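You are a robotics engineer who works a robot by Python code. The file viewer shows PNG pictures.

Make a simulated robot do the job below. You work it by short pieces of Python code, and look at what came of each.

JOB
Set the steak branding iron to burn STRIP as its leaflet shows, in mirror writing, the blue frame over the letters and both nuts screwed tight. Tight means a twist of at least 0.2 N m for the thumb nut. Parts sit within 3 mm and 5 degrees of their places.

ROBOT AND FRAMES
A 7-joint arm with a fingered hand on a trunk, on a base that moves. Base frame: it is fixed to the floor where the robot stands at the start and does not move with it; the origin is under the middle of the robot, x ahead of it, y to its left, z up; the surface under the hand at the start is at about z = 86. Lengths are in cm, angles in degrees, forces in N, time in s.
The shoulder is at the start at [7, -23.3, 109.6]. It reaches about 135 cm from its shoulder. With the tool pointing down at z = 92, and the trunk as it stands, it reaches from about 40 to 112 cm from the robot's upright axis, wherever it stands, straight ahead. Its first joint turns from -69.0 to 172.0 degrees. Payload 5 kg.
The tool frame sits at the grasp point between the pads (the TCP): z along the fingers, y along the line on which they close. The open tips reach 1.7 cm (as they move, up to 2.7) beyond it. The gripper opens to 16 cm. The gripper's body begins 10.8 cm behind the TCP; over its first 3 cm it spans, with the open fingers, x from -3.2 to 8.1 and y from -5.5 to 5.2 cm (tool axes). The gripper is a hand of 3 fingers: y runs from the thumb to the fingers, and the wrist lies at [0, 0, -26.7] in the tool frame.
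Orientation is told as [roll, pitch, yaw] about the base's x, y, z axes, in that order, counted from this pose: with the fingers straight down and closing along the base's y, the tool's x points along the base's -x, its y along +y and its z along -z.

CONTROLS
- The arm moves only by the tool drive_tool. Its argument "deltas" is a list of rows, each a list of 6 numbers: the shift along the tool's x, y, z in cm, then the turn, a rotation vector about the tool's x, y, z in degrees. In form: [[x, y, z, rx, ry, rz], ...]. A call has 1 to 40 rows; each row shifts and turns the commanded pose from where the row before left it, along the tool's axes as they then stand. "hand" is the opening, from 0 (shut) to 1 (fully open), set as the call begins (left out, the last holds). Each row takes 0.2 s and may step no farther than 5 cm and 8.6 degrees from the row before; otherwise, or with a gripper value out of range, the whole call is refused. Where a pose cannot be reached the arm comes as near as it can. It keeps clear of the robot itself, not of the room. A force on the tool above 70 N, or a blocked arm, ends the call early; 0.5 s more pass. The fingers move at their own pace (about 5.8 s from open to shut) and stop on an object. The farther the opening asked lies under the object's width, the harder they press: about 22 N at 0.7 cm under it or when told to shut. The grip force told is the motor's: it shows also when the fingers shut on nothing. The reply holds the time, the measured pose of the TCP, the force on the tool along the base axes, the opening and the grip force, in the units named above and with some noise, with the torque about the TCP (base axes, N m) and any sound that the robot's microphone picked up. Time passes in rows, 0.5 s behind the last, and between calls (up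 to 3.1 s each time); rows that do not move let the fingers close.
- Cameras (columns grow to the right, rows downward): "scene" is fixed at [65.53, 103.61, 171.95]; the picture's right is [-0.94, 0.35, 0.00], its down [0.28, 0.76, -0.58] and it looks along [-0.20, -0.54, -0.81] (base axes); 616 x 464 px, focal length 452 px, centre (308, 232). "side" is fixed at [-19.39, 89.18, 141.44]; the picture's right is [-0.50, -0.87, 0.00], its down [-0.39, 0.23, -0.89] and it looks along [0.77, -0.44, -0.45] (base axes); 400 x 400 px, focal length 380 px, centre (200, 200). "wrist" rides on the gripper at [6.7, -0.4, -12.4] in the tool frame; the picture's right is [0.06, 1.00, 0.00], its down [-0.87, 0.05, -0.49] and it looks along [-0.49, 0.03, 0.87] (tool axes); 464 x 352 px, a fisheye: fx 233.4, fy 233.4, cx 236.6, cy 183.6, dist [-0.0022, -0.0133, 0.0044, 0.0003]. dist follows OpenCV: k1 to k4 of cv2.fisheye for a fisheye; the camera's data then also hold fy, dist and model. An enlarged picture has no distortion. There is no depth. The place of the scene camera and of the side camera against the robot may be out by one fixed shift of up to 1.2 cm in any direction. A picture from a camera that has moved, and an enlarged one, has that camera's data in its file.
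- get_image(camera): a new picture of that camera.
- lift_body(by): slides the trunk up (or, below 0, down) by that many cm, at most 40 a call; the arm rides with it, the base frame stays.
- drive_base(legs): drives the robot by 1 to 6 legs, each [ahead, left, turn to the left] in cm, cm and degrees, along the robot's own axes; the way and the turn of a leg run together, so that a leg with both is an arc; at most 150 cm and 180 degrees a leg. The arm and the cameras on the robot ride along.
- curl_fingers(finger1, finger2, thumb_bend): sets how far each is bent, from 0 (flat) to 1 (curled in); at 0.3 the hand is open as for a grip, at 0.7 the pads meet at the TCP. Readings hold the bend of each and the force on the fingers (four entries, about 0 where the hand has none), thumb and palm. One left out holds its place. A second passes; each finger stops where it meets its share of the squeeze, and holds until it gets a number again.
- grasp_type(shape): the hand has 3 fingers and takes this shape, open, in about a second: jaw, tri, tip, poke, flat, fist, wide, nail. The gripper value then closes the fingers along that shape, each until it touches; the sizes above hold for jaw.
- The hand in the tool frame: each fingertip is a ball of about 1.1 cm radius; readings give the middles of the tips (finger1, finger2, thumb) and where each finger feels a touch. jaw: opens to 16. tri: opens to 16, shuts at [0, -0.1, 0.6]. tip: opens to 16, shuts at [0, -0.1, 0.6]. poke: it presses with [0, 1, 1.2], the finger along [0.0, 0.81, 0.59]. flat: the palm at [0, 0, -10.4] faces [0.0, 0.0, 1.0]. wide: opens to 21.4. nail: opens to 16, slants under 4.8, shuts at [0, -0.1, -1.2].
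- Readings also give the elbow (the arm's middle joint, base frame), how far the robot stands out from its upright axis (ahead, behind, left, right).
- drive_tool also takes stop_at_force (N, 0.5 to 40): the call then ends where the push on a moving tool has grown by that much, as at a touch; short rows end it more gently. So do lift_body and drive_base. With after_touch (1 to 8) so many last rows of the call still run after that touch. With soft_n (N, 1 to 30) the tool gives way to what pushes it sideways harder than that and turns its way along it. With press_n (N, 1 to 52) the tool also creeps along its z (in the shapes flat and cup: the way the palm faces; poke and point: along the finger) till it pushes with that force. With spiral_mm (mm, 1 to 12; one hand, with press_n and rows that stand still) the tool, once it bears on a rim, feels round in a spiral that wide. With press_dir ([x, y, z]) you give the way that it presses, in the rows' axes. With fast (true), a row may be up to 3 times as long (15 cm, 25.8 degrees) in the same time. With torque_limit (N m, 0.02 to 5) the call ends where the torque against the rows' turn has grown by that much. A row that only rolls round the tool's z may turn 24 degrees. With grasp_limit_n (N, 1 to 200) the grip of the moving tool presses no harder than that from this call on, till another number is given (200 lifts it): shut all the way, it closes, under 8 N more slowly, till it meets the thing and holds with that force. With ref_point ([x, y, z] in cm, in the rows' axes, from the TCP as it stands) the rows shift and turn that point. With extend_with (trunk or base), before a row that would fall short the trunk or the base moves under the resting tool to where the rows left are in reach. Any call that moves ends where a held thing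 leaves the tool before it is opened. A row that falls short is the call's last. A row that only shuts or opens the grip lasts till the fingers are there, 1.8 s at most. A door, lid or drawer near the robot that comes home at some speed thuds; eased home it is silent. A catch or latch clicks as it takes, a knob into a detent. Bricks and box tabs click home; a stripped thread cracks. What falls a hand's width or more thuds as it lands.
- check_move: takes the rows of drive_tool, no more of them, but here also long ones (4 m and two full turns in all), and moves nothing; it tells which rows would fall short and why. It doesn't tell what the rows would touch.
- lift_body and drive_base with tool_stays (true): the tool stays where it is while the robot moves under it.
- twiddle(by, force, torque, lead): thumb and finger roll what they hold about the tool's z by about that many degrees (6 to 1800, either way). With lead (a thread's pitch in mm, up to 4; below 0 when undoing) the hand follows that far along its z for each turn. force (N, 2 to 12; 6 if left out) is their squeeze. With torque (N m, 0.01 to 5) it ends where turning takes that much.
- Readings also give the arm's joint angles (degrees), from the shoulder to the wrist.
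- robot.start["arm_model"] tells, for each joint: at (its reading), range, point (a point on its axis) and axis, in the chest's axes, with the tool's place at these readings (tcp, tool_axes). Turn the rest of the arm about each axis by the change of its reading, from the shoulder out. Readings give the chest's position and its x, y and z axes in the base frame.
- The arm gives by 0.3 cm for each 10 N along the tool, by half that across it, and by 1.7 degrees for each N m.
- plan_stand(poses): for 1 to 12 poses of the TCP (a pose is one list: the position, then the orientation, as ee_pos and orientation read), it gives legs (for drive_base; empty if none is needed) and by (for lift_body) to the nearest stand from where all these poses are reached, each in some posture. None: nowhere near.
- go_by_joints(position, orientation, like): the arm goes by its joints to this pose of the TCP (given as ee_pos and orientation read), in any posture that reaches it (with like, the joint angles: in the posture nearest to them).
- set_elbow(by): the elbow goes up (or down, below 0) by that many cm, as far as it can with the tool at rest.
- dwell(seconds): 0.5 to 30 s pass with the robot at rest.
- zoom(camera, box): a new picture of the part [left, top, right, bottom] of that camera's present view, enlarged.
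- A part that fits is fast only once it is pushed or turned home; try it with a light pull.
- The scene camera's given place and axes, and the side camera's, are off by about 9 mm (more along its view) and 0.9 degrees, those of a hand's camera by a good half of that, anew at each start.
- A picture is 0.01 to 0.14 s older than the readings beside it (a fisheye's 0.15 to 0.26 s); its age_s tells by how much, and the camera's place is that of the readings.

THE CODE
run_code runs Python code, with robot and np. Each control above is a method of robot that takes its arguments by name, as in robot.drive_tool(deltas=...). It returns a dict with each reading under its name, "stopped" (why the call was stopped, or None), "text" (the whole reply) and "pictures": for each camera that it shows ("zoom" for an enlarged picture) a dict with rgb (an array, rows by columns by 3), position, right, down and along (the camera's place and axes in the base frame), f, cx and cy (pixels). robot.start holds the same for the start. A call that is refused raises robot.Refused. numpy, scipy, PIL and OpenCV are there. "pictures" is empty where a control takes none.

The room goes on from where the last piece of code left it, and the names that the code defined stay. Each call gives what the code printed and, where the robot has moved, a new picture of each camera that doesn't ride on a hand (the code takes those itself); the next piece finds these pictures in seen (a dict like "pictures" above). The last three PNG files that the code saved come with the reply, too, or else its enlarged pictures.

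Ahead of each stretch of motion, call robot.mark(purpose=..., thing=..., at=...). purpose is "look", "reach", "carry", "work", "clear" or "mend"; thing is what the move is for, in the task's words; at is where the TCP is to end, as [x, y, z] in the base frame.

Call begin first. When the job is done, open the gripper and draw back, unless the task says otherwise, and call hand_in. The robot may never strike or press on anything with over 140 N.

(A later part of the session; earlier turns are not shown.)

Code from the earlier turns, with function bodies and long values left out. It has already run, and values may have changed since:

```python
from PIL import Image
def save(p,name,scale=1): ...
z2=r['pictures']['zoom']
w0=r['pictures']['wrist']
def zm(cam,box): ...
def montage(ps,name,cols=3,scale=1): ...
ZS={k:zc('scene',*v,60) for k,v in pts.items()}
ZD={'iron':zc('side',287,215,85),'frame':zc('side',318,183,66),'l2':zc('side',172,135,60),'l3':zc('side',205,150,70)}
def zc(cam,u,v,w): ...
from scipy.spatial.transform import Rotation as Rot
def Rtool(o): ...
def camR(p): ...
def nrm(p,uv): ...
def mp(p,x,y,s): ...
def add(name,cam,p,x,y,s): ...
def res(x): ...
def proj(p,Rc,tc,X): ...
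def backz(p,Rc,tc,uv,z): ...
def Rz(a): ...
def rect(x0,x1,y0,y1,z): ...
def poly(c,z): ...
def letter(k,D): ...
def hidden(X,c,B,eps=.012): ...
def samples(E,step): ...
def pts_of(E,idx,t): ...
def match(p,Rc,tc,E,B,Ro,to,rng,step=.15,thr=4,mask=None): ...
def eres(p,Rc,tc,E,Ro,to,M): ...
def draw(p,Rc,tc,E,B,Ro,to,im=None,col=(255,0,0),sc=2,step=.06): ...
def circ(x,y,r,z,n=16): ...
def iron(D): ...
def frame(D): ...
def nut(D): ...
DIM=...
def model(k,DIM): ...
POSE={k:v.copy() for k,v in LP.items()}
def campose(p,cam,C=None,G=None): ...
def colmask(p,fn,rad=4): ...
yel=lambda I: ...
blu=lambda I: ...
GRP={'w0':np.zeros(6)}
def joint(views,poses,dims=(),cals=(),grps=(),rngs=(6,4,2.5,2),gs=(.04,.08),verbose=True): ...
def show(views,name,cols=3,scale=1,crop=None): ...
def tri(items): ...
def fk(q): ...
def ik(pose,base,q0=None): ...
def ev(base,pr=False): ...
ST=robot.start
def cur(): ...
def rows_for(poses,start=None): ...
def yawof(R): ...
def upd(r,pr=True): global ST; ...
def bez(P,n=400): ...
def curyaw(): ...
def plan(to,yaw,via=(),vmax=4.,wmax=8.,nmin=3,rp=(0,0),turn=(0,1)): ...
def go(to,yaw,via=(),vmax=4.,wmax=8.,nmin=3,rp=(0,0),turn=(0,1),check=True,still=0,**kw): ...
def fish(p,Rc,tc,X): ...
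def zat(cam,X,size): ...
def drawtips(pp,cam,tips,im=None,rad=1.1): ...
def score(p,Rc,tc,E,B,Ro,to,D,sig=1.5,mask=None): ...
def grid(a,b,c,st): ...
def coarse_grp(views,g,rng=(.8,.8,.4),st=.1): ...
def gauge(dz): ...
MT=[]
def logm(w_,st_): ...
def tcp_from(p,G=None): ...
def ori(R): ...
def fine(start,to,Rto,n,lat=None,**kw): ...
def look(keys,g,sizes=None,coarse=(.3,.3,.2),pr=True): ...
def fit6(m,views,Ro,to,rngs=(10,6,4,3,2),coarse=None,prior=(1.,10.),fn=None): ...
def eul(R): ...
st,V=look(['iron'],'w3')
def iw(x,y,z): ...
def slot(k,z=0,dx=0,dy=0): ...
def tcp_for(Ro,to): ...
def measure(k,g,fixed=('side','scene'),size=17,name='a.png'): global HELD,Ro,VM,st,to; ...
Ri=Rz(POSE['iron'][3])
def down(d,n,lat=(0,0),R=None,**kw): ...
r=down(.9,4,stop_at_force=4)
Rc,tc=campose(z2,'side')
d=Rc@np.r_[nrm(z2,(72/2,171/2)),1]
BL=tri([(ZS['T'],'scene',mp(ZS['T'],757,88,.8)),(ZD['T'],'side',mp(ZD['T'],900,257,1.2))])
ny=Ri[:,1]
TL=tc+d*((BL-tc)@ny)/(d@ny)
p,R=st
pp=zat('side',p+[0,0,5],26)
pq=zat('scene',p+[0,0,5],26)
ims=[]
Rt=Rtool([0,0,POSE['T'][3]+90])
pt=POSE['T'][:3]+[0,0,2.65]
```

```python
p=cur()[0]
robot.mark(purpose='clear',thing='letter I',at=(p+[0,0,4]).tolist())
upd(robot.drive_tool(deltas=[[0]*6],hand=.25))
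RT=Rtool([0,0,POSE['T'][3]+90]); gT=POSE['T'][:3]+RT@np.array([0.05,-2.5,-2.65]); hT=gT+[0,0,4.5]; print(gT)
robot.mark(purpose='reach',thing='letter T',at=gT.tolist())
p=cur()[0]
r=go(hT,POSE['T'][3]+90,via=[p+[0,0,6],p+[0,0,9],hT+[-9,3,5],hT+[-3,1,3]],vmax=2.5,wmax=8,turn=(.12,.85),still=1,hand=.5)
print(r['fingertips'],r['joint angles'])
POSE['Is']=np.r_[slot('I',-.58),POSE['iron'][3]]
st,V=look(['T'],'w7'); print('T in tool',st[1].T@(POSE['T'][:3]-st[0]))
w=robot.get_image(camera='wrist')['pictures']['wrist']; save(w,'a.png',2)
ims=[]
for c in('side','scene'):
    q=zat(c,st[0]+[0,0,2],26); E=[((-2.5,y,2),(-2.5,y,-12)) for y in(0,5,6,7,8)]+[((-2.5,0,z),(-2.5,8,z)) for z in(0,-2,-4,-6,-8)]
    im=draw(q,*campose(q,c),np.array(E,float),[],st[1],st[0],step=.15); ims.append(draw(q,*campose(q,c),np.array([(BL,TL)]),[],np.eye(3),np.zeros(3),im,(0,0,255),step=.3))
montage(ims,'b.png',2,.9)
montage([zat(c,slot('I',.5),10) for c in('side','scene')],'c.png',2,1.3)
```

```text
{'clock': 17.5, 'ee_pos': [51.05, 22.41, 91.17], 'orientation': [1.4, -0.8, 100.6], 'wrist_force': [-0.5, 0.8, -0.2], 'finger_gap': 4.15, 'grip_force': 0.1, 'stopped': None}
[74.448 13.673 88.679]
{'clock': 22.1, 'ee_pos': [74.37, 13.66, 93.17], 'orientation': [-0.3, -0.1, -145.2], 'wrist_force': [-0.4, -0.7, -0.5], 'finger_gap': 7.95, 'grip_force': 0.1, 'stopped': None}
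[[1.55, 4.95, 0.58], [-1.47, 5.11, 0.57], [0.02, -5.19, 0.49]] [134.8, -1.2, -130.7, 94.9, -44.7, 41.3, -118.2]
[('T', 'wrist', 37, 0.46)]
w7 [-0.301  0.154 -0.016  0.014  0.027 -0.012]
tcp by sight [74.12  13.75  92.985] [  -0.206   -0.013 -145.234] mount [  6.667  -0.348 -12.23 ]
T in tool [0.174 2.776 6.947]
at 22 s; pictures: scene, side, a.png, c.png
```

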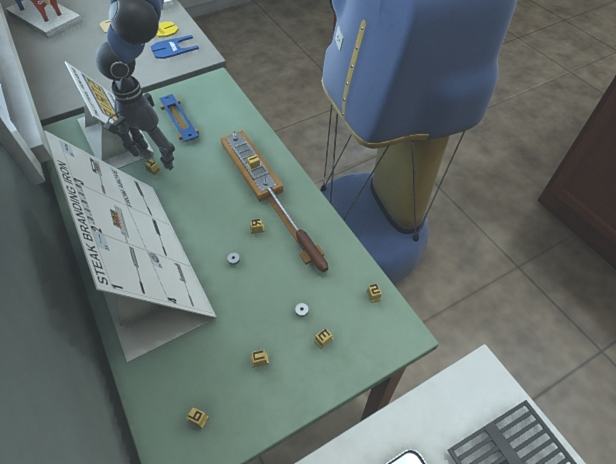

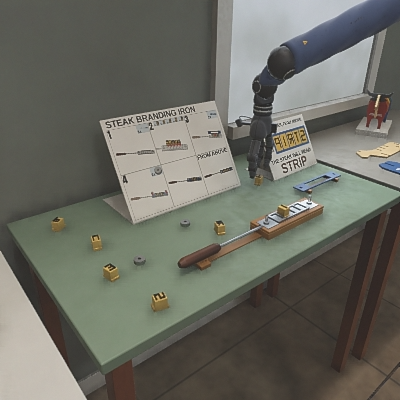

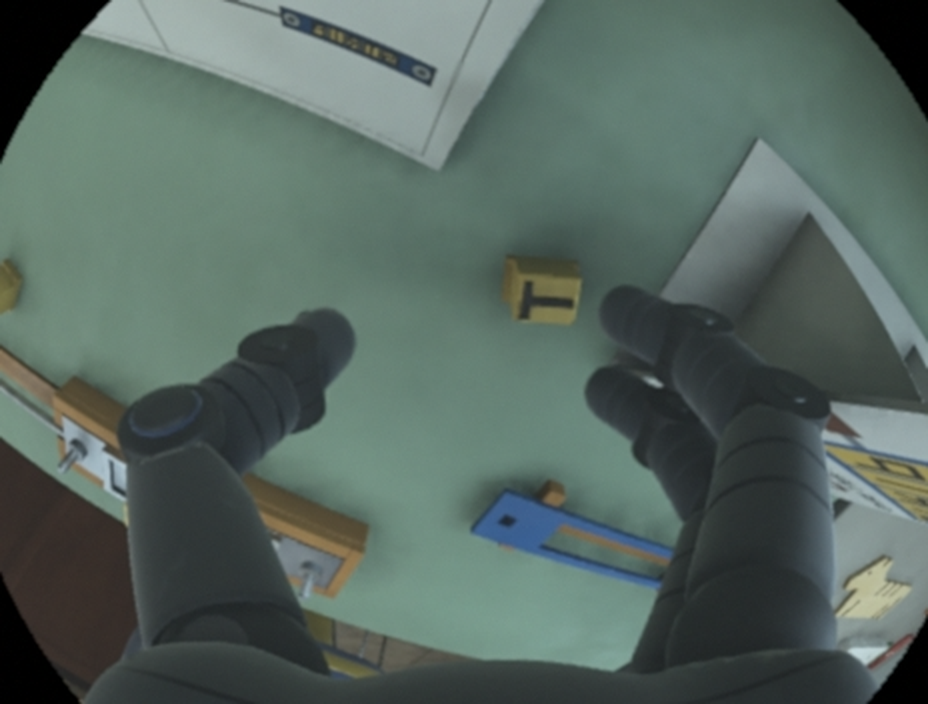

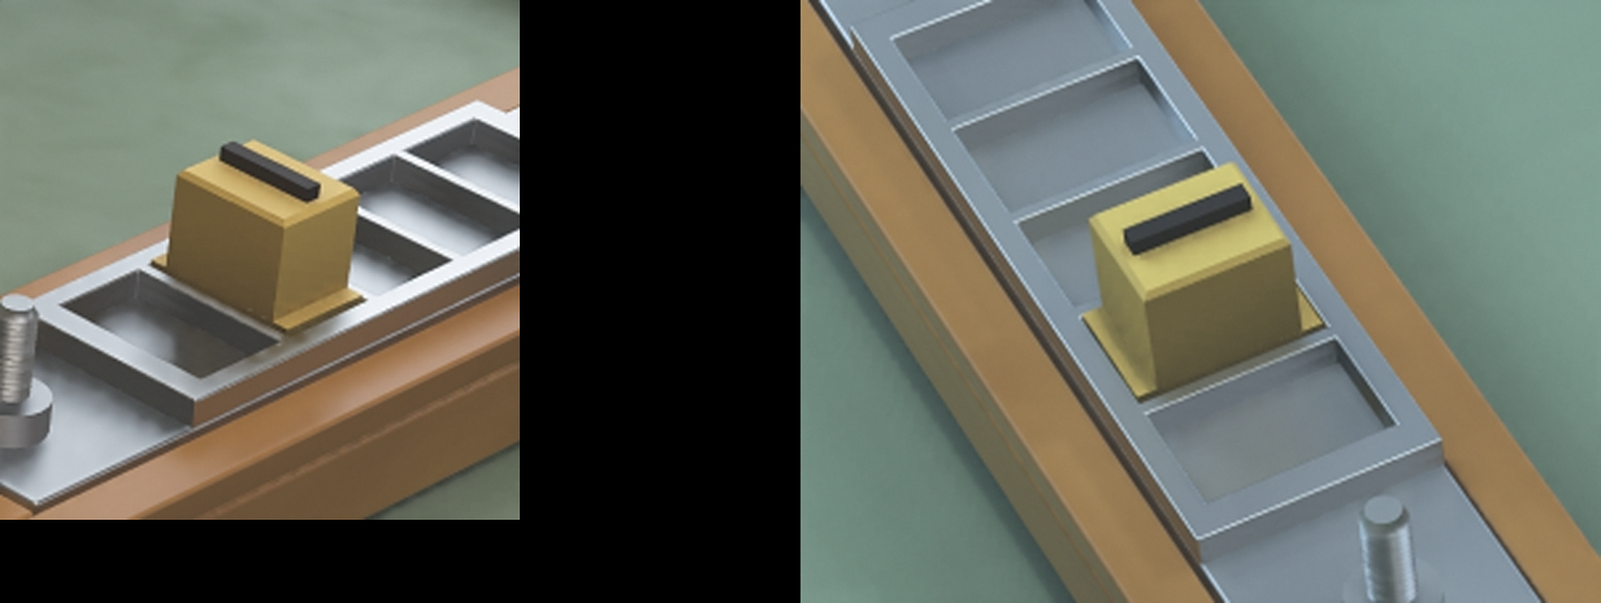

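```python
_zat=zat
def zat(cam,X,size):
    p=_zat(cam,X,size); I=np.asarray(p['rgb'],float); H,W=I.shape[:2]
    g=np.clip(215/np.percentile(I[H//4:-H//4,W//4:-W//4].max(2),97),1,3); p['rgb']=np.clip(I*g,0,255).astype(np.uint8); return p
MT.pop(); st,V=look(['T'],'w7',coarse=(.4,.4,.3)); print('T in tool',st[1].T@(POSE['T'][:3]-st[0]))
show(V,'d.png',1,.7)
vs=[(q,*campose(q,c)) for c in('side','scene') for q in [zat(c,slot('I',.7),8)]]
Ro_,to_=fit6('I',vs,Ri,slot('I',-.46),rngs=(5,3,2)); print(Ri.T@(to_-slot('I')),eul(Ri.T@Ro_))
Image.open('b.png').resize((1700,640)).save('e.png')
for m in MT: print(m[0],eul(m[1]))
```

```text
[('T', 'wrist', 60, 0.74)]
w7 [-0.367  0.289  0.05   0.029  0.037 -0.016]
tcp by sight [74.052 13.889 93.052] [  -0.224   -0.012 -145.237] mount [  6.667  -0.348 -12.23 ]
T in tool [0.15  2.931 7.012]
  fit I [(218, 0.17), (246, 0.21)]
[ 0.016  0.025 -0.435] [-0.014  0.03  -0.554]
[  6.791  -0.422 -12.528] [-29.426  -0.014  86.347]
[  6.752  -0.397 -12.41 ] [-29.478   0.03   86.445]
[  6.674  -0.473 -12.322] [-29.424  -0.018  86.501]
[  6.579  -0.406 -12.405] [-29.481   0.04   86.374]
[  6.648  -0.425 -12.388] [-29.52    0.14   86.348]
[  6.647  -0.424 -12.438] [-29.469   0.074  86.3  ]
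[  6.667  -0.348 -12.23 ] [-29.356   0.19   86.411]
at 22 s; pictures: d.png, e.png
```

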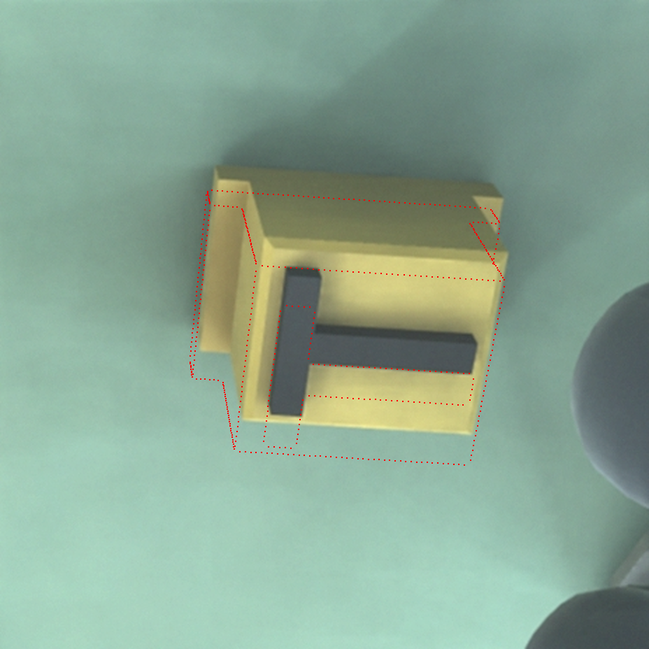

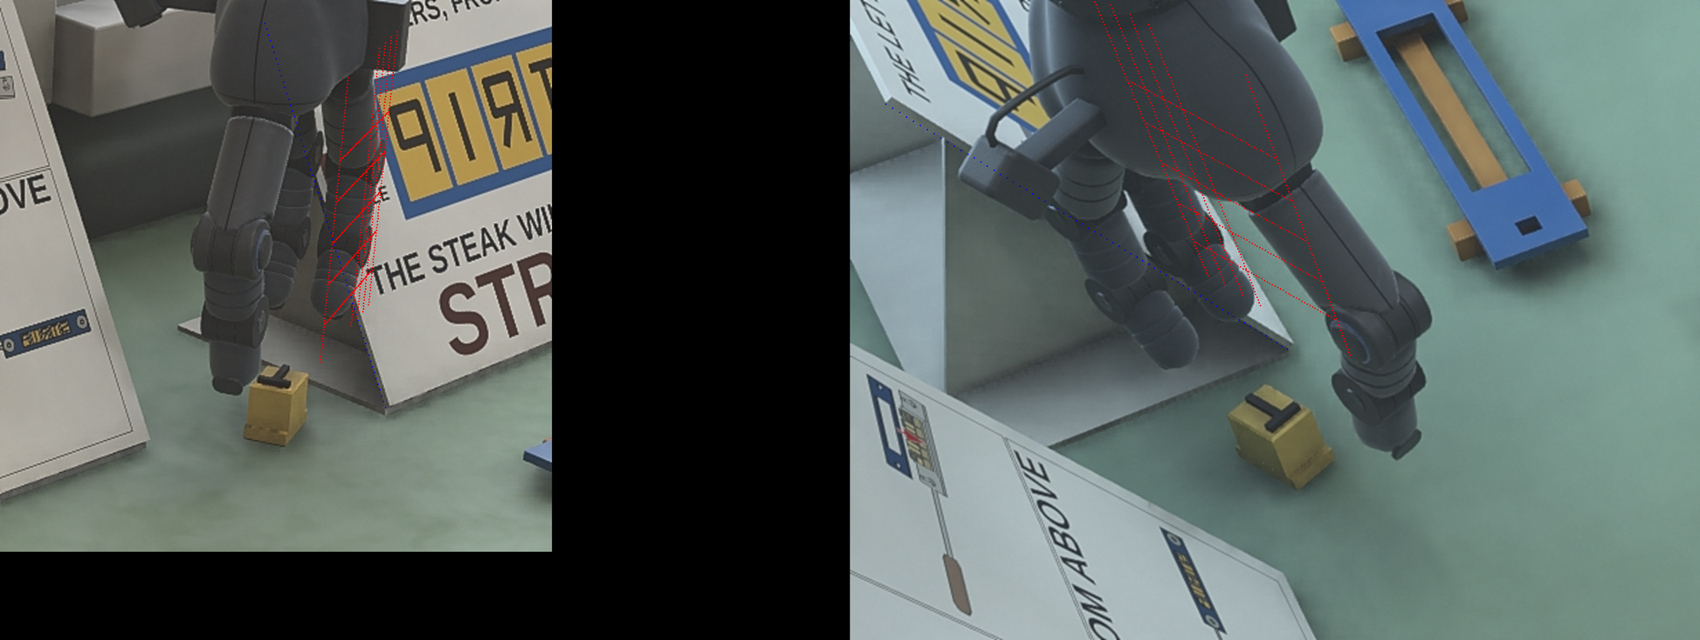

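```python
MT.pop(); st,V=look(['T'],'w7',coarse=(1,1,.5)); print('T in tool',st[1].T@(POSE['T'][:3]-st[0]))
V.append(('frame','frame','wrist',zat('wrist',POSE['frame'][:3]+[-1,6,0],12),'w7'))
joint(V,[],[],[],['w7'],rngs=(8,5,3,2),gs=(.5,.5)); show(V,'d.png',2,.7)
V7=V
print(w['position'],w['age_s'])
```

```text
[('T', 'wrist', 164, 0.31)]
w7 [-0.564  0.264  0.451  0.016  0.062 -0.018]
tcp by sight [73.849 13.861 93.455] [  -0.228   -0.04  -145.239] mount [  6.667  -0.348 -12.23 ]
T in tool [0.337 3.026 7.414]
[('T', 'wrist', 164, 0.23), ('frame', 'wrist', 242, 0.24)]
w7 [-0.55   0.303  0.521  0.002  0.11   0.119]
[ 79.7   17.71 105.39] 0.249
at 22 s; pictures: d.png
```

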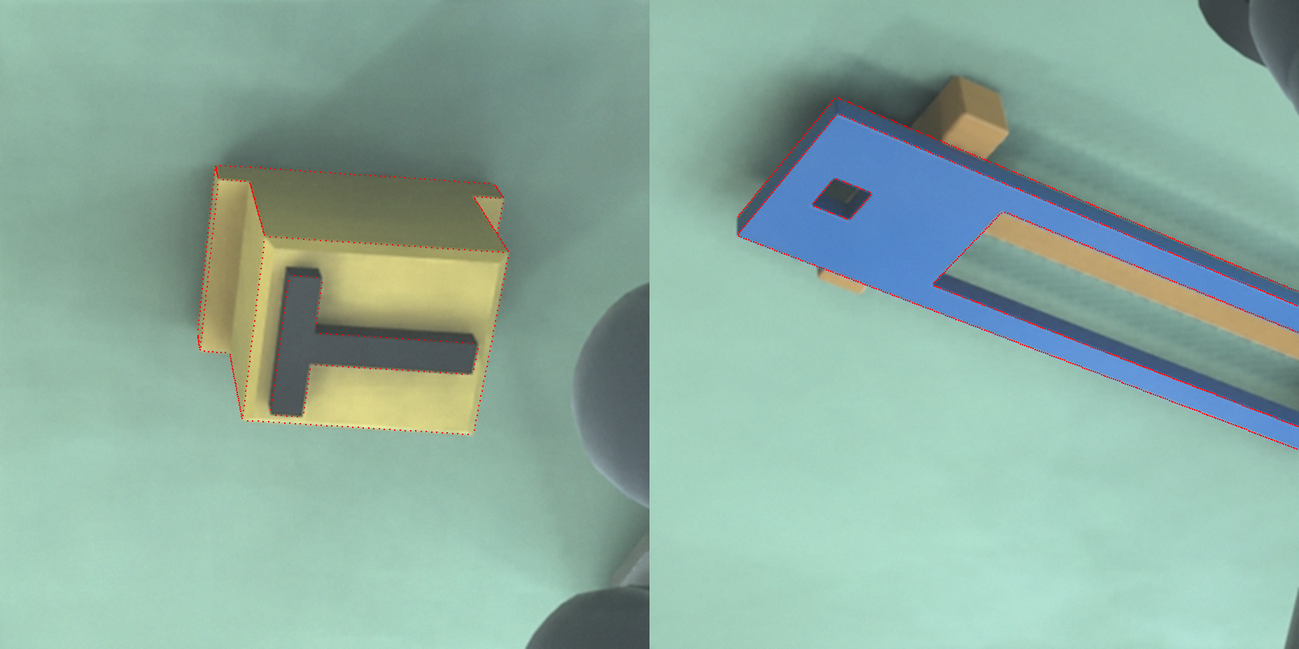

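```python
def settle(n=1): return upd(robot.drive_tool(deltas=[[0]*6]*n))
settle(); MT.pop(); st,V=look(['T'],'w7',coarse=(.7,.7,.5)); print('T in tool',st[1].T@(POSE['T'][:3]-st[0]))
V.append(('frame','frame','wrist',zat('wrist',POSE['frame'][:3]+[-1,6,0],12),'w7'))
joint(V,[],[],[],['w7'],rngs=(8,5,3,2),gs=(.5,.5)); V7=V
tips=np.array(ST['fingertips'])@st[1].T+st[0]
q=zat('wrist',st[0]+st[1]@[0,4,0],12); cp=campose(q,'wrist',G=GRP['w7'])
E=[((x,y,z0),(x,y,z1)) for x in(2.5,) for y in(5,6,7,8) for z0,z1 in[(2,-8)]]+[((2.5,3,z),(2.5,8,z)) for z in(0,-2,-4,-6)]
im=draw(q,*cp,np.array(E,float),[],st[1],st[0],step=.1); im=draw(q,*cp,np.array([(BL,TL)]),[],np.eye(3),np.zeros(3),im,(0,0,255),step=.2); montage([im],'d.png',1)
```

```text
{'clock': 22.3, 'ee_pos': [74.39, 13.59, 93.14], 'orientation': [-0.2, 0.0, -145.2], 'wrist_force': [0.5, -0.3, 0.3], 'finger_gap': 7.95, 'grip_force': 0.0, 'stopped': None}
[('T', 'wrist', 159, 0.21)]
w7 [ 0.028 -0.054 -0.151  0.002 -0.002  0.002]
tcp by sight [74.275 13.704 93.178] [  -0.178    0.099 -145.215] mount [  6.631  -0.684 -12.648]
T in tool [0.057 2.646 7.141]
[('T', 'wrist', 161, 0.2), ('frame', 'wrist', 251, 0.24)]
w7 [ 0.017 -0.055 -0.19  -0.025 -0.002  0.036]
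at 22 s; pictures: scene, side, d.png
```

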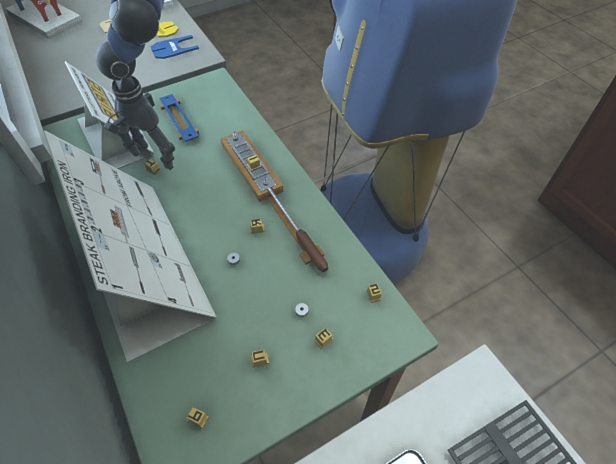

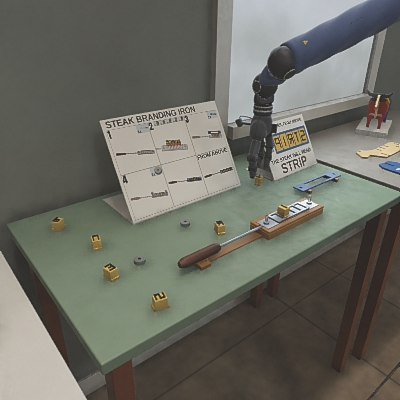

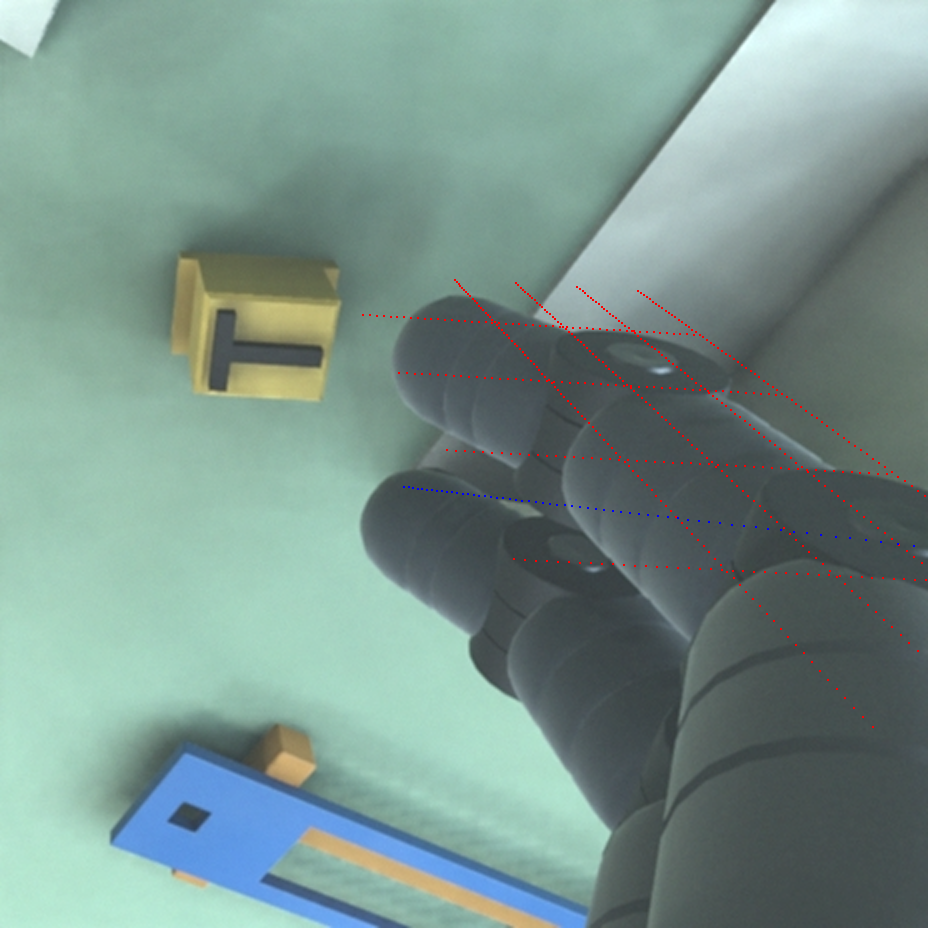

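```python
from scipy.optimize import brentq
def unfish(p,uv):
    a=nrm(p,uv); td=np.linalg.norm(a); k=p['dist']; th=brentq(lambda t:t*(1+k[0]*t**2+k[1]*t**4+k[2]*t**6+k[3]*t**8)-td,0,1.6); return np.r_[np.sin(th)*a/td,np.cos(th)]
Rc,tc=campose(q,'wrist',G=GRP['w7']); st=tcp_from(q,GRP['w7']); Rct=st[1].T@Rc; tct=st[1].T@(tc-st[0]); print(tct)
def onx(d,x=2.55): d=Rct@d; return tct+d*(x-tct[0])/d[0]
for n,a,b in [(16,(762,327),(805,395)),(8,(705,317),(795,390)),(4.6,(658,309),(760,379))]: print(n,onx(unfish(w0,np.array(a)/2)),onx(unfish(w0,np.array(b)/2)))
print(onx(np.r_[nrm(q,(643/2,358/2)),1]))
print(st[1].T@(POSE['T'][:3]-st[0]))
```

```text
[  7.12   -0.641 -12.901]
16 [ 2.55   8.724 -1.465] [ 2.55   7.58  -5.416]
8 [ 2.55   6.663 -1.184] [ 2.55   7.383 -5.205]
4.6 [ 2.55   5.147 -0.936] [ 2.55   6.506 -4.769]
[ 2.55   6.595 -1.162]
[0.07  2.64  7.105]
at 22 s; pictures: none, as the robot has not moved
```

```python
gT=POSE['T'][:3]+RT@np.array([-0.15,-4.0,-2.7]); p,R=st
# widen while shifting, so that the fingertips go straight down
P=[]
for a,b in zip([.18,.38,.58,.78,.93,1,1,1,1,1],[.04,.1,.17,.25,.35,.48,.63,.78,.92,1]): P.append((p+(gT-p)*[a,a,b],RT))
r=upd(robot.drive_tool(deltas=rows_for(P,st)+[[0]*6]*2,hand=11/16,stop_at_force=4)); print(r['fingertips'],r['finger forces'])
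st,V=look(['T'],'w8',coarse=(.5,.5,.4)); print('T in tool',st[1].T@(POSE['T'][:3]-st[0]))
montage([zat(c,POSE['T'][:3]+[0,-2,2.5],16) for c in('side','scene','wrist')],'d.png',3,1)
```

```text
{'clock': 25.1, 'ee_pos': [73.58, 14.79, 88.8], 'orientation': [-0.2, 0.0, -145.2], 'wrist_force': [0.7, 0.8, 0.2], 'finger_gap': 10.71, 'grip_force': 0.1, 'stopped': None}
[[1.48, 6.51, 0.63], [-1.53, 6.46, 0.52], [-0.02, -6.75, 0.5]] [0.1, 0.0, 0.0, 0.1, 0.1, 0.0]
[('T', 'wrist', 132, 0.13)]
w8 [ 0.008  0.096 -0.023  0.01  -0.    -0.004]
tcp by sight [73.476 14.86  88.815] [  -0.167    0.053 -145.219] mount [  6.539  -0.516 -12.498]
T in tool [0.065 4.038 2.775]
at 25 s; pictures: scene, side, d.png
```

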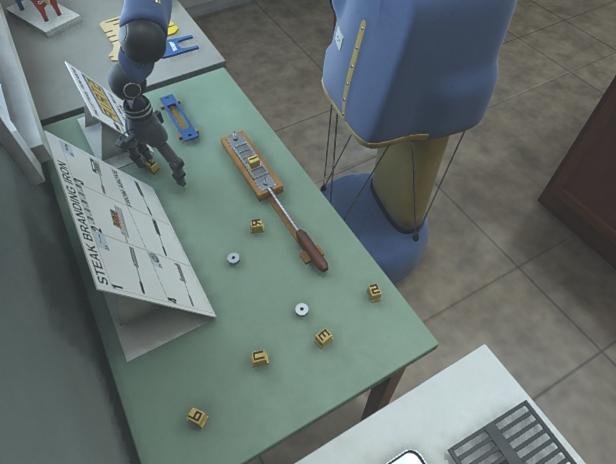

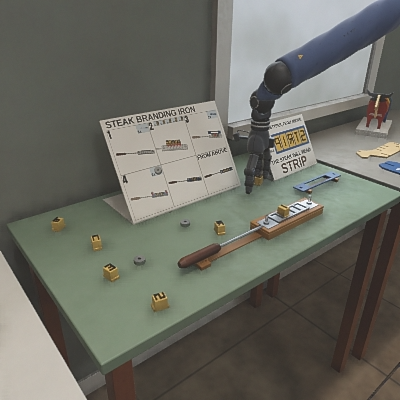

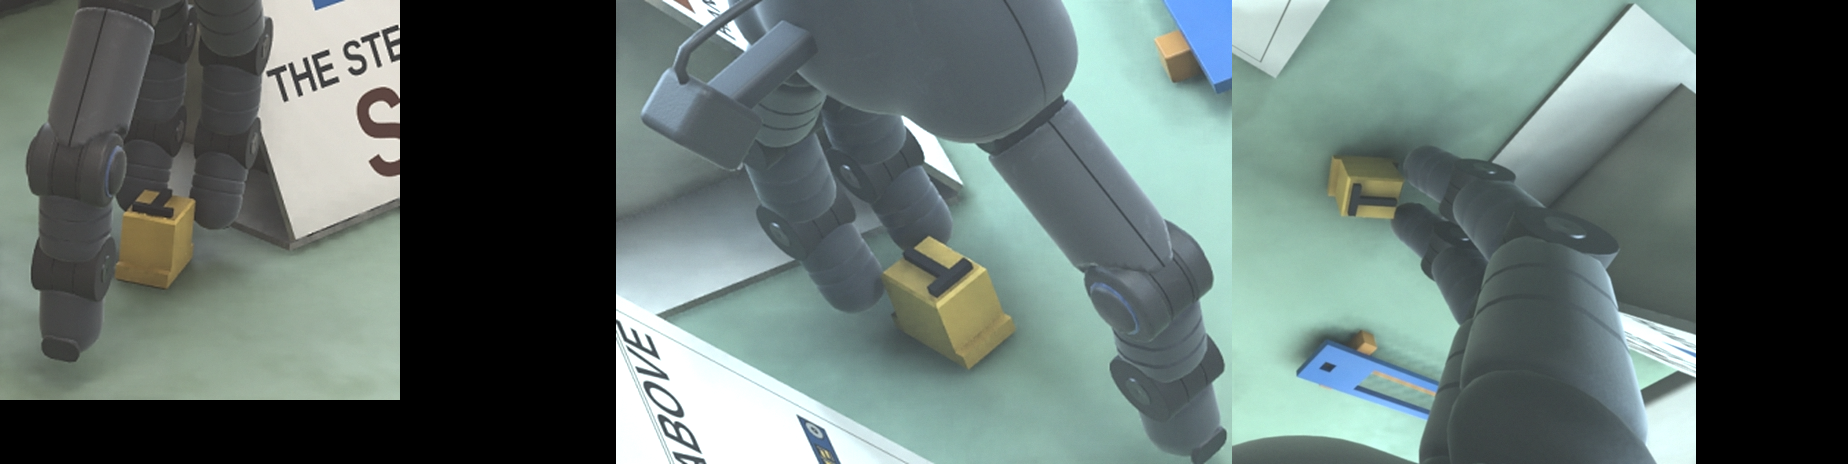

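```python
rows=[[-.06,0,.05,0,0,0],[0,0,0,0,0,0]]+[[0,2.0/12,0,0,0,0]]*12
r=upd(robot.drive_tool(deltas=rows,hand=3.1/16)); print(r['fingertips'],r['finger forces'],r.get('touch'))
montage([zat(c,POSE['T'][:3]+[-1,1.6,2],12) for c in('side','scene','wrist')],'d.png',3,1)
```

```text
{'clock': 30.4, 'ee_pos': [74.13, 13.82, 88.76], 'orientation': [-0.2, 0.0, -145.2], 'wrist_force': [0.6, 0.1, 0.5], 'finger_gap': 3.23, 'grip_force': 0.0, 'stopped': 'stopped in row 9: the held thing left the tool; the commanded pose is now the measured one'}
[[1.58, 2.64, 0.66], [-1.5, 2.6, 0.7], [-0.02, -2.79, 0.4]] [0.2, 0.0, 0.0, 0.0, 0.0, 0.1] [[0.77, 1.97, 0.75], None, None]
at 30 s; pictures: scene, side, d.png
```

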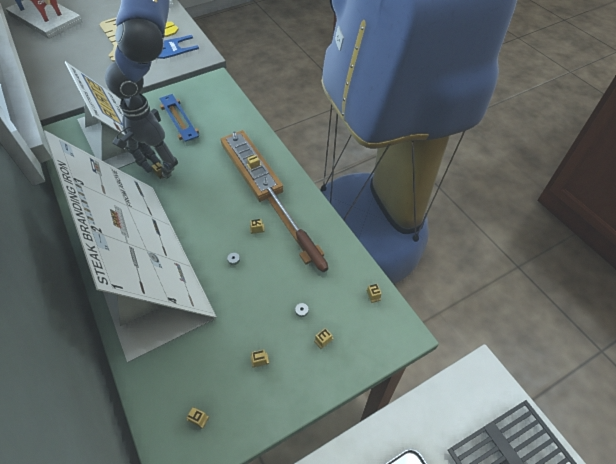

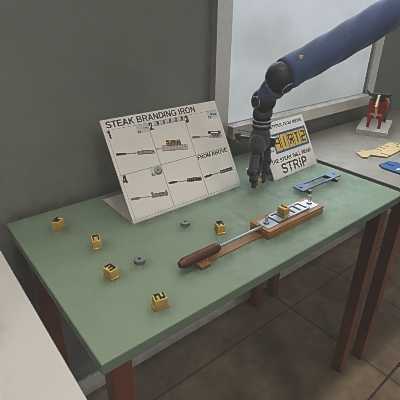

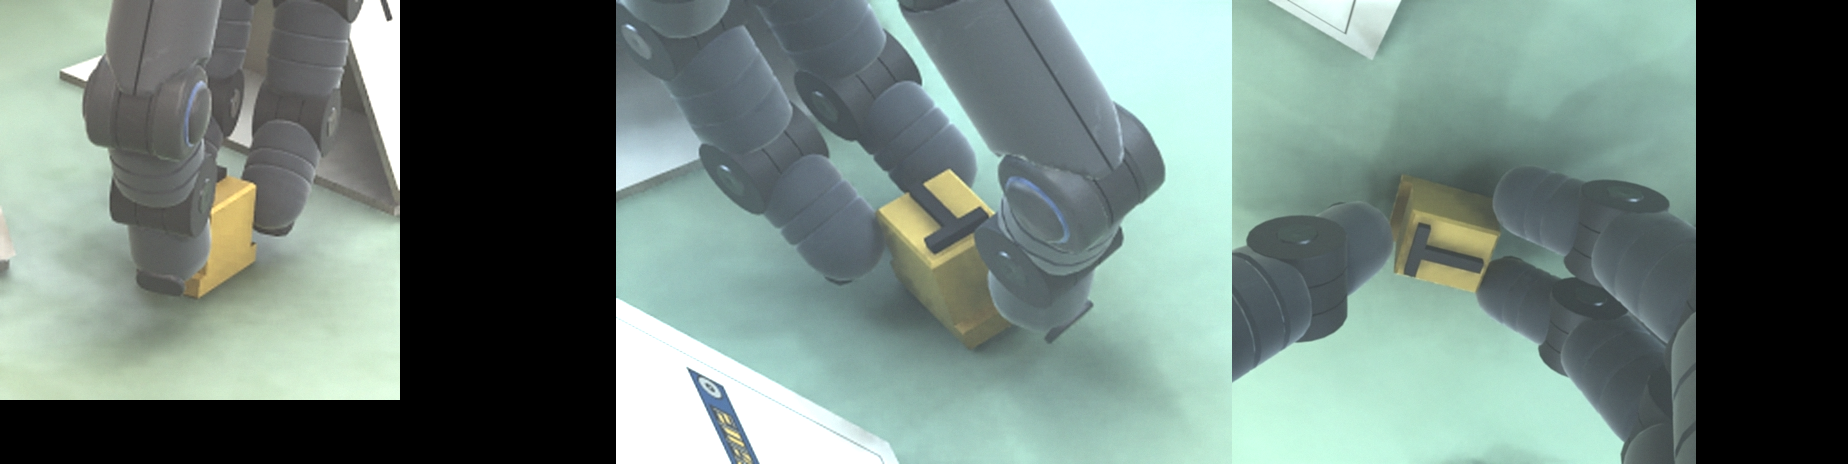

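```python
def locate(k,guess,yaws,g=None,rng=(.6,.6,.2),size=8):
    pw=zat('wrist',guess+[0,0,1.3],size); cp=campose(pw,'wrist'); E,B=model(k,DIM); D=grid(*rng,.1); mk=colmask(pw,yel,3)
    S=np.array([score(pw,*cp,E,B,Rz(y),guess,D,2.5,mk) for y in yaws]); i,j=np.unravel_index(S.argmax(),S.shape)
    Ro,to=fit6(k,[(pw,*cp)],Rz(yaws[i]),guess+D[j]); logm(pw,ST); st=tcp_from(pw)
    print(k,to,eul(Ro),'in tool',st[1].T@(to-st[0]),'tool',ori(st[1])); montage([draw(pw,*cp,E,B,Ro,to)],'d.png',1,.7)
    return st,Ro,to
p,R=cur(); g_=p+R@[0,.4,0]; g_[2]=86.03
st,Ro,to=locate('T',g_,np.arange(108,136,2.))
```

```text
fit T [(204, 0.24)]
T [74.524 13.252 85.999] [  0.156   0.483 112.839] in tool [0.017 0.682 2.682] tool [  -0.173    0.007 -145.152]
at 30 s; pictures: d.png
```

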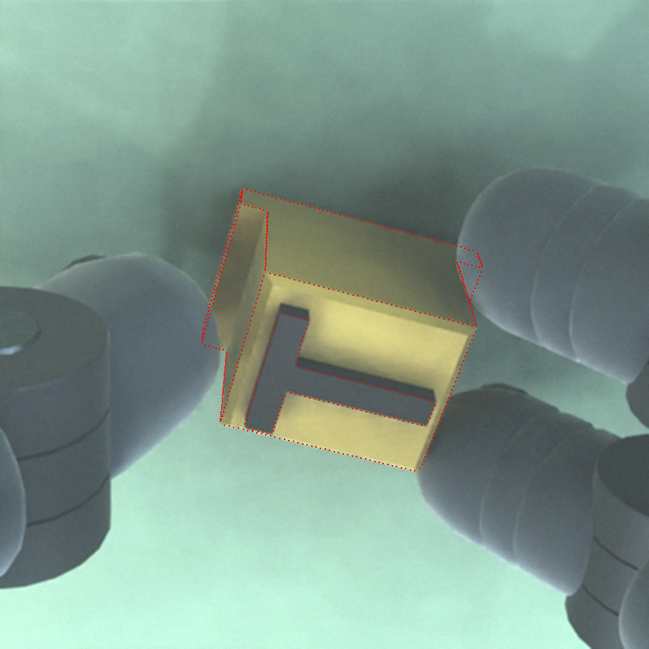

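```python
POSE['T2']=np.r_[to,eul(Ro)[2]]
Rg=Rtool([0,0,eul(Ro)[2]+90]); tg=to+Rg@np.array([-.12,-.15,-2.68])
r=fine(st,tg,Rg,3)
r=upd(robot.drive_tool(deltas=[[0]*6],hand=0,grasp_limit_n=12)); print(r['fingertips'],r['finger forces'],r.get('touch'))
st,Ro,to=locate('T',to,np.arange(106,120,2.),rng=(.3,.3,.1)); HELD=(st[1].T@Ro,st[1].T@(to-st[0]))
```

```text
{'clock': 31.4, 'ee_pos': [74.38, 13.36, 88.75], 'orientation': [0.1, -0.3, -157.1], 'wrist_force': [-0.6, 0.1, -0.5], 'finger_gap': 3.16, 'grip_force': 0.1, 'stopped': None}
{'clock': 32.9, 'ee_pos': [74.37, 13.35, 88.75], 'orientation': [0.2, -0.3, -157.1], 'wrist_force': [0.0, -0.2, 0.3], 'finger_gap': 2.16, 'grip_force': 9.4, 'stopped': None}
[[1.6, 2.23, 0.53], [-1.49, 1.97, 0.56], [-0.02, -2.06, 0.43]] [4.1, 3.6, 0.0, 0.0, 7.8, 0.0] [[1.13, 1.38, 0.68], [-1.07, 1.36, 0.6], [0.01, -1.21, 0.54]]
  fit T [(181, 0.24)]
T [74.318 13.288 86.07 ] [  0.23   -0.73  112.397] in tool [0.096 0.065 2.705] tool [   0.123   -0.36  -157.046]
at 33 s; pictures: scene, side, d.png
```

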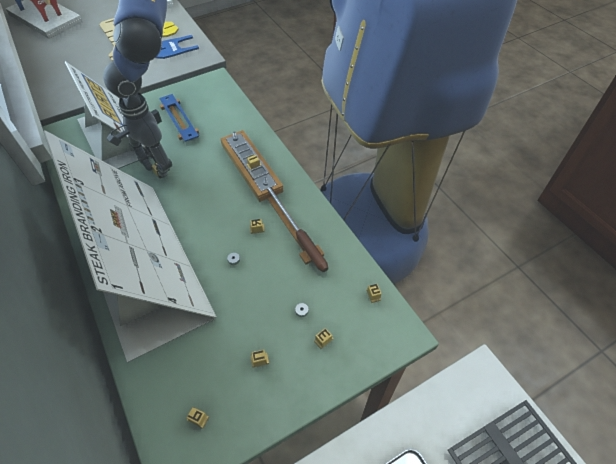

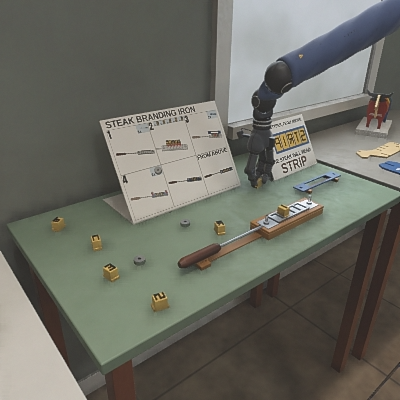

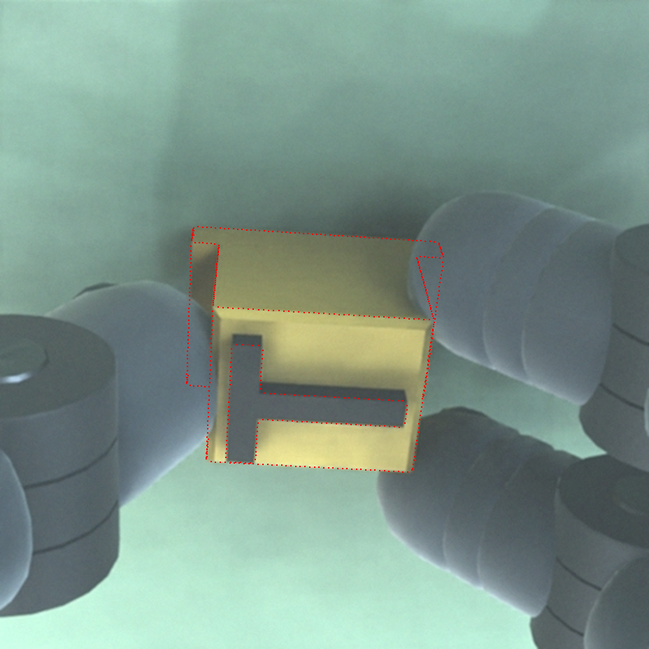

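```python
def carry(k,via,z=.6,turn=(.12,.9),vmax=3.,hand=None):
    tp,Rt=tcp_for(Ri,slot(k,z)); o=ori(Rt); print(tp,o)
    robot.mark(purpose='carry',thing='letter '+k,at=(tp-[0,0,z+.44]).tolist())
    r=go(tp,o[2],via=via(cur()[0],tp),rp=o[:2],vmax=vmax,wmax=8,turn=turn,still=3)
    print(r['fingertips'],r['touch'],r['finger forces'],r.get('mean force'))
carry('T',lambda p,tp:[p+[-1,1,5],p+[-7,2,9],tp+[2,0,7],tp+[0,0,4]],turn=(.2,.9))
measure('T','w9')
```

```text
[51.503 17.706 92.595] [ 0.855 -0.137 99.774]
{'clock': 37.4, 'ee_pos': [51.44, 17.89, 92.5], 'orientation': [0.6, -0.1, 99.8], 'wrist_force': [-0.4, 0.5, -1.1], 'finger_gap': 2.11, 'grip_force': 11.8, 'stopped': None}
[[1.52, 2.03, 0.67], [-1.48, 2.07, 0.54], [0.04, -2.19, 0.49]] [[1.17, 1.37, 0.64], [-1.04, 1.35, 0.6], [0.04, -1.32, 0.54]] [6.3, 4.4, 0.0, 0.0, 10.2, 0.0] [0.36, -0.21, -1.44]
[('iron', 'wrist', 346, 0.27)]
w9 [ 0.197  0.083  0.143  0.014 -0.014 -0.021]
  fit T [(225, 0.2)]
wrist only: off [-0.003  0.12   0.576] [-0.518  1.043  0.472]
  fit T [(221, 0.24), (110, 0.51), (119, 0.25)]
all: off [-0.009  0.126  0.561] [-0.534  1.181  0.595]
tcp [51.456 17.848 92.603] [ 0.588 -0.146 99.835] held [0.117 0.063 2.751]
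at 37 s; pictures: scene, side, a.png
```

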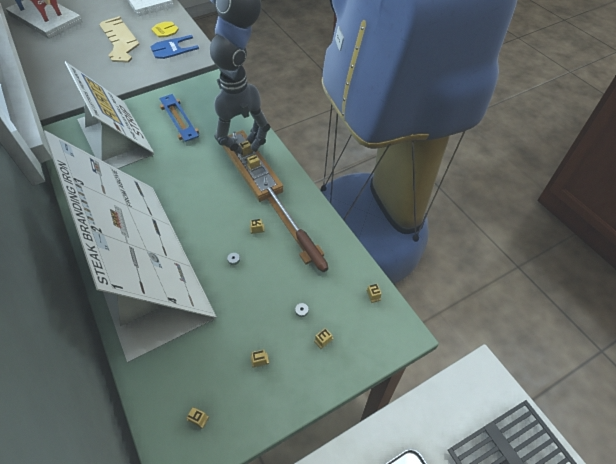

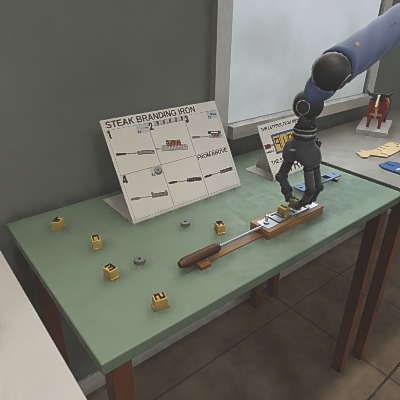

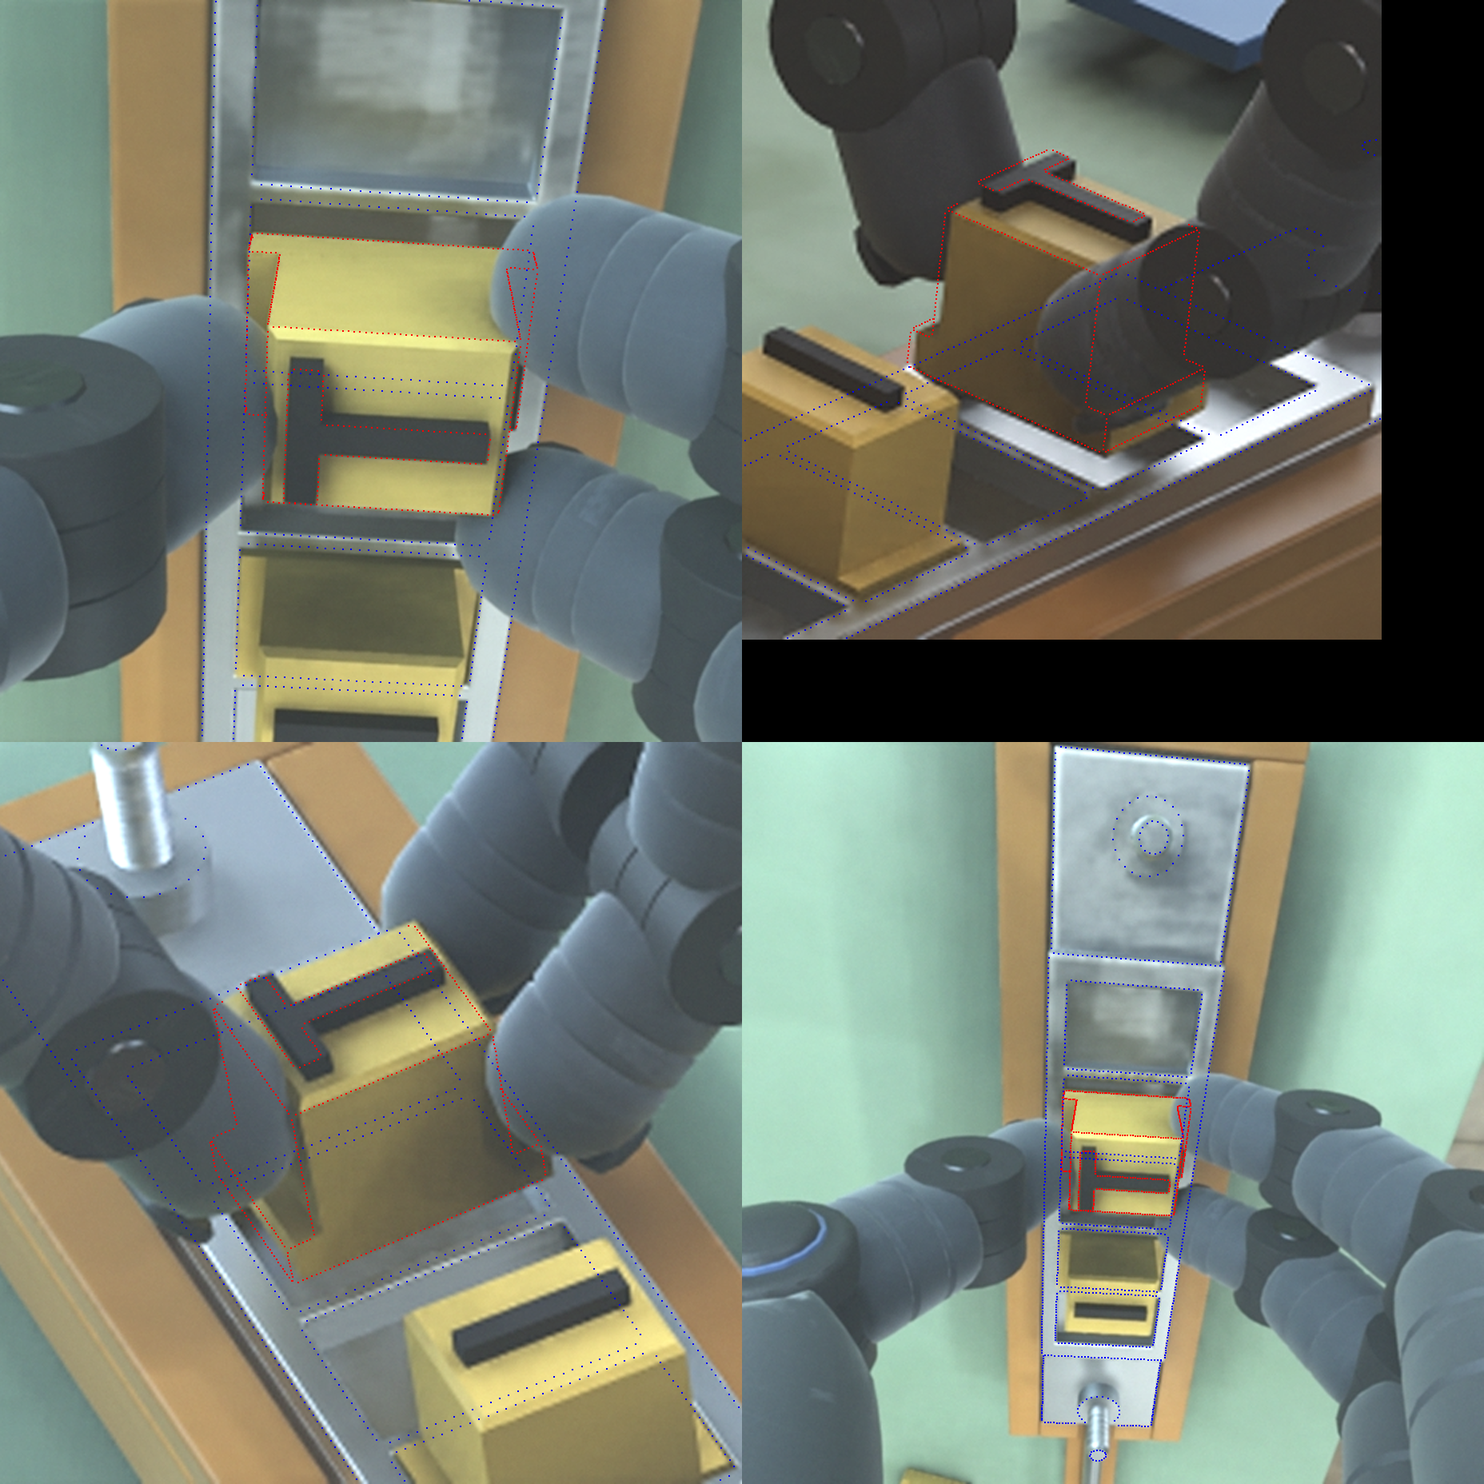

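```python
def align(k,z,dx=0,dy=0,tilt=0.,n=2,still=2):
    e=Rot.from_matrix(Ri@Ro.T).as_rotvec()*[tilt,tilt,1]; tp,Rt=tcp_for(Rot.from_rotvec(e).as_matrix()@Ro,slot(k,z,dx,dy))
    rv=Rot.from_matrix(st[1].T@Rt).as_rotvec(); P=[(st[0]+(tp-st[0])*a,st[1]@Rot.from_rotvec(rv*a).as_matrix()) for a in ([.6,1] if n==2 else np.linspace(0,1,n+1)[1:])]
    return upd(robot.drive_tool(deltas=rows_for(P,st)+[[0]*6]*still))
align('T',.2,dx=.01); measure('T','w10')
off=Ri.T@(to-slot('T'))
if abs(off[0])<.045 and abs(off[1])<.06:
    r=down(off[2]+.44+.1,4,R=st[1],stop_at_force=4); print(r['fingertips'],r['finger forces'])
    montage([zat(c,slot('T',.5),10) for c in('side','scene','wrist')],'a.png',3,1)
```

```text
{'clock': 38.3, 'ee_pos': [51.42, 17.67, 92.09], 'orientation': [0.7, -0.3, 99.4], 'wrist_force': [0.6, -0.1, -1.3], 'finger_gap': 2.11, 'grip_force': 11.7, 'stopped': None}
[('iron', 'wrist', 335, 0.26)]
w10 [0.014 0.055 0.101 0.007 0.001 0.002]
  fit T [(233, 0.22)]
wrist only: off [-0.051 -0.022  0.206] [-0.4    1.101 -0.029]
  fit T [(234, 0.25), (105, 0.46), (122, 0.46)]
all: off [-0.051 -0.001  0.158] [-0.463  1.081  0.017]
tcp [51.437 17.697 92.233] [ 0.61  -0.284 99.3  ] held [0.107 0.058 2.783]
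at 38 s; pictures: scene, side, a.png
```

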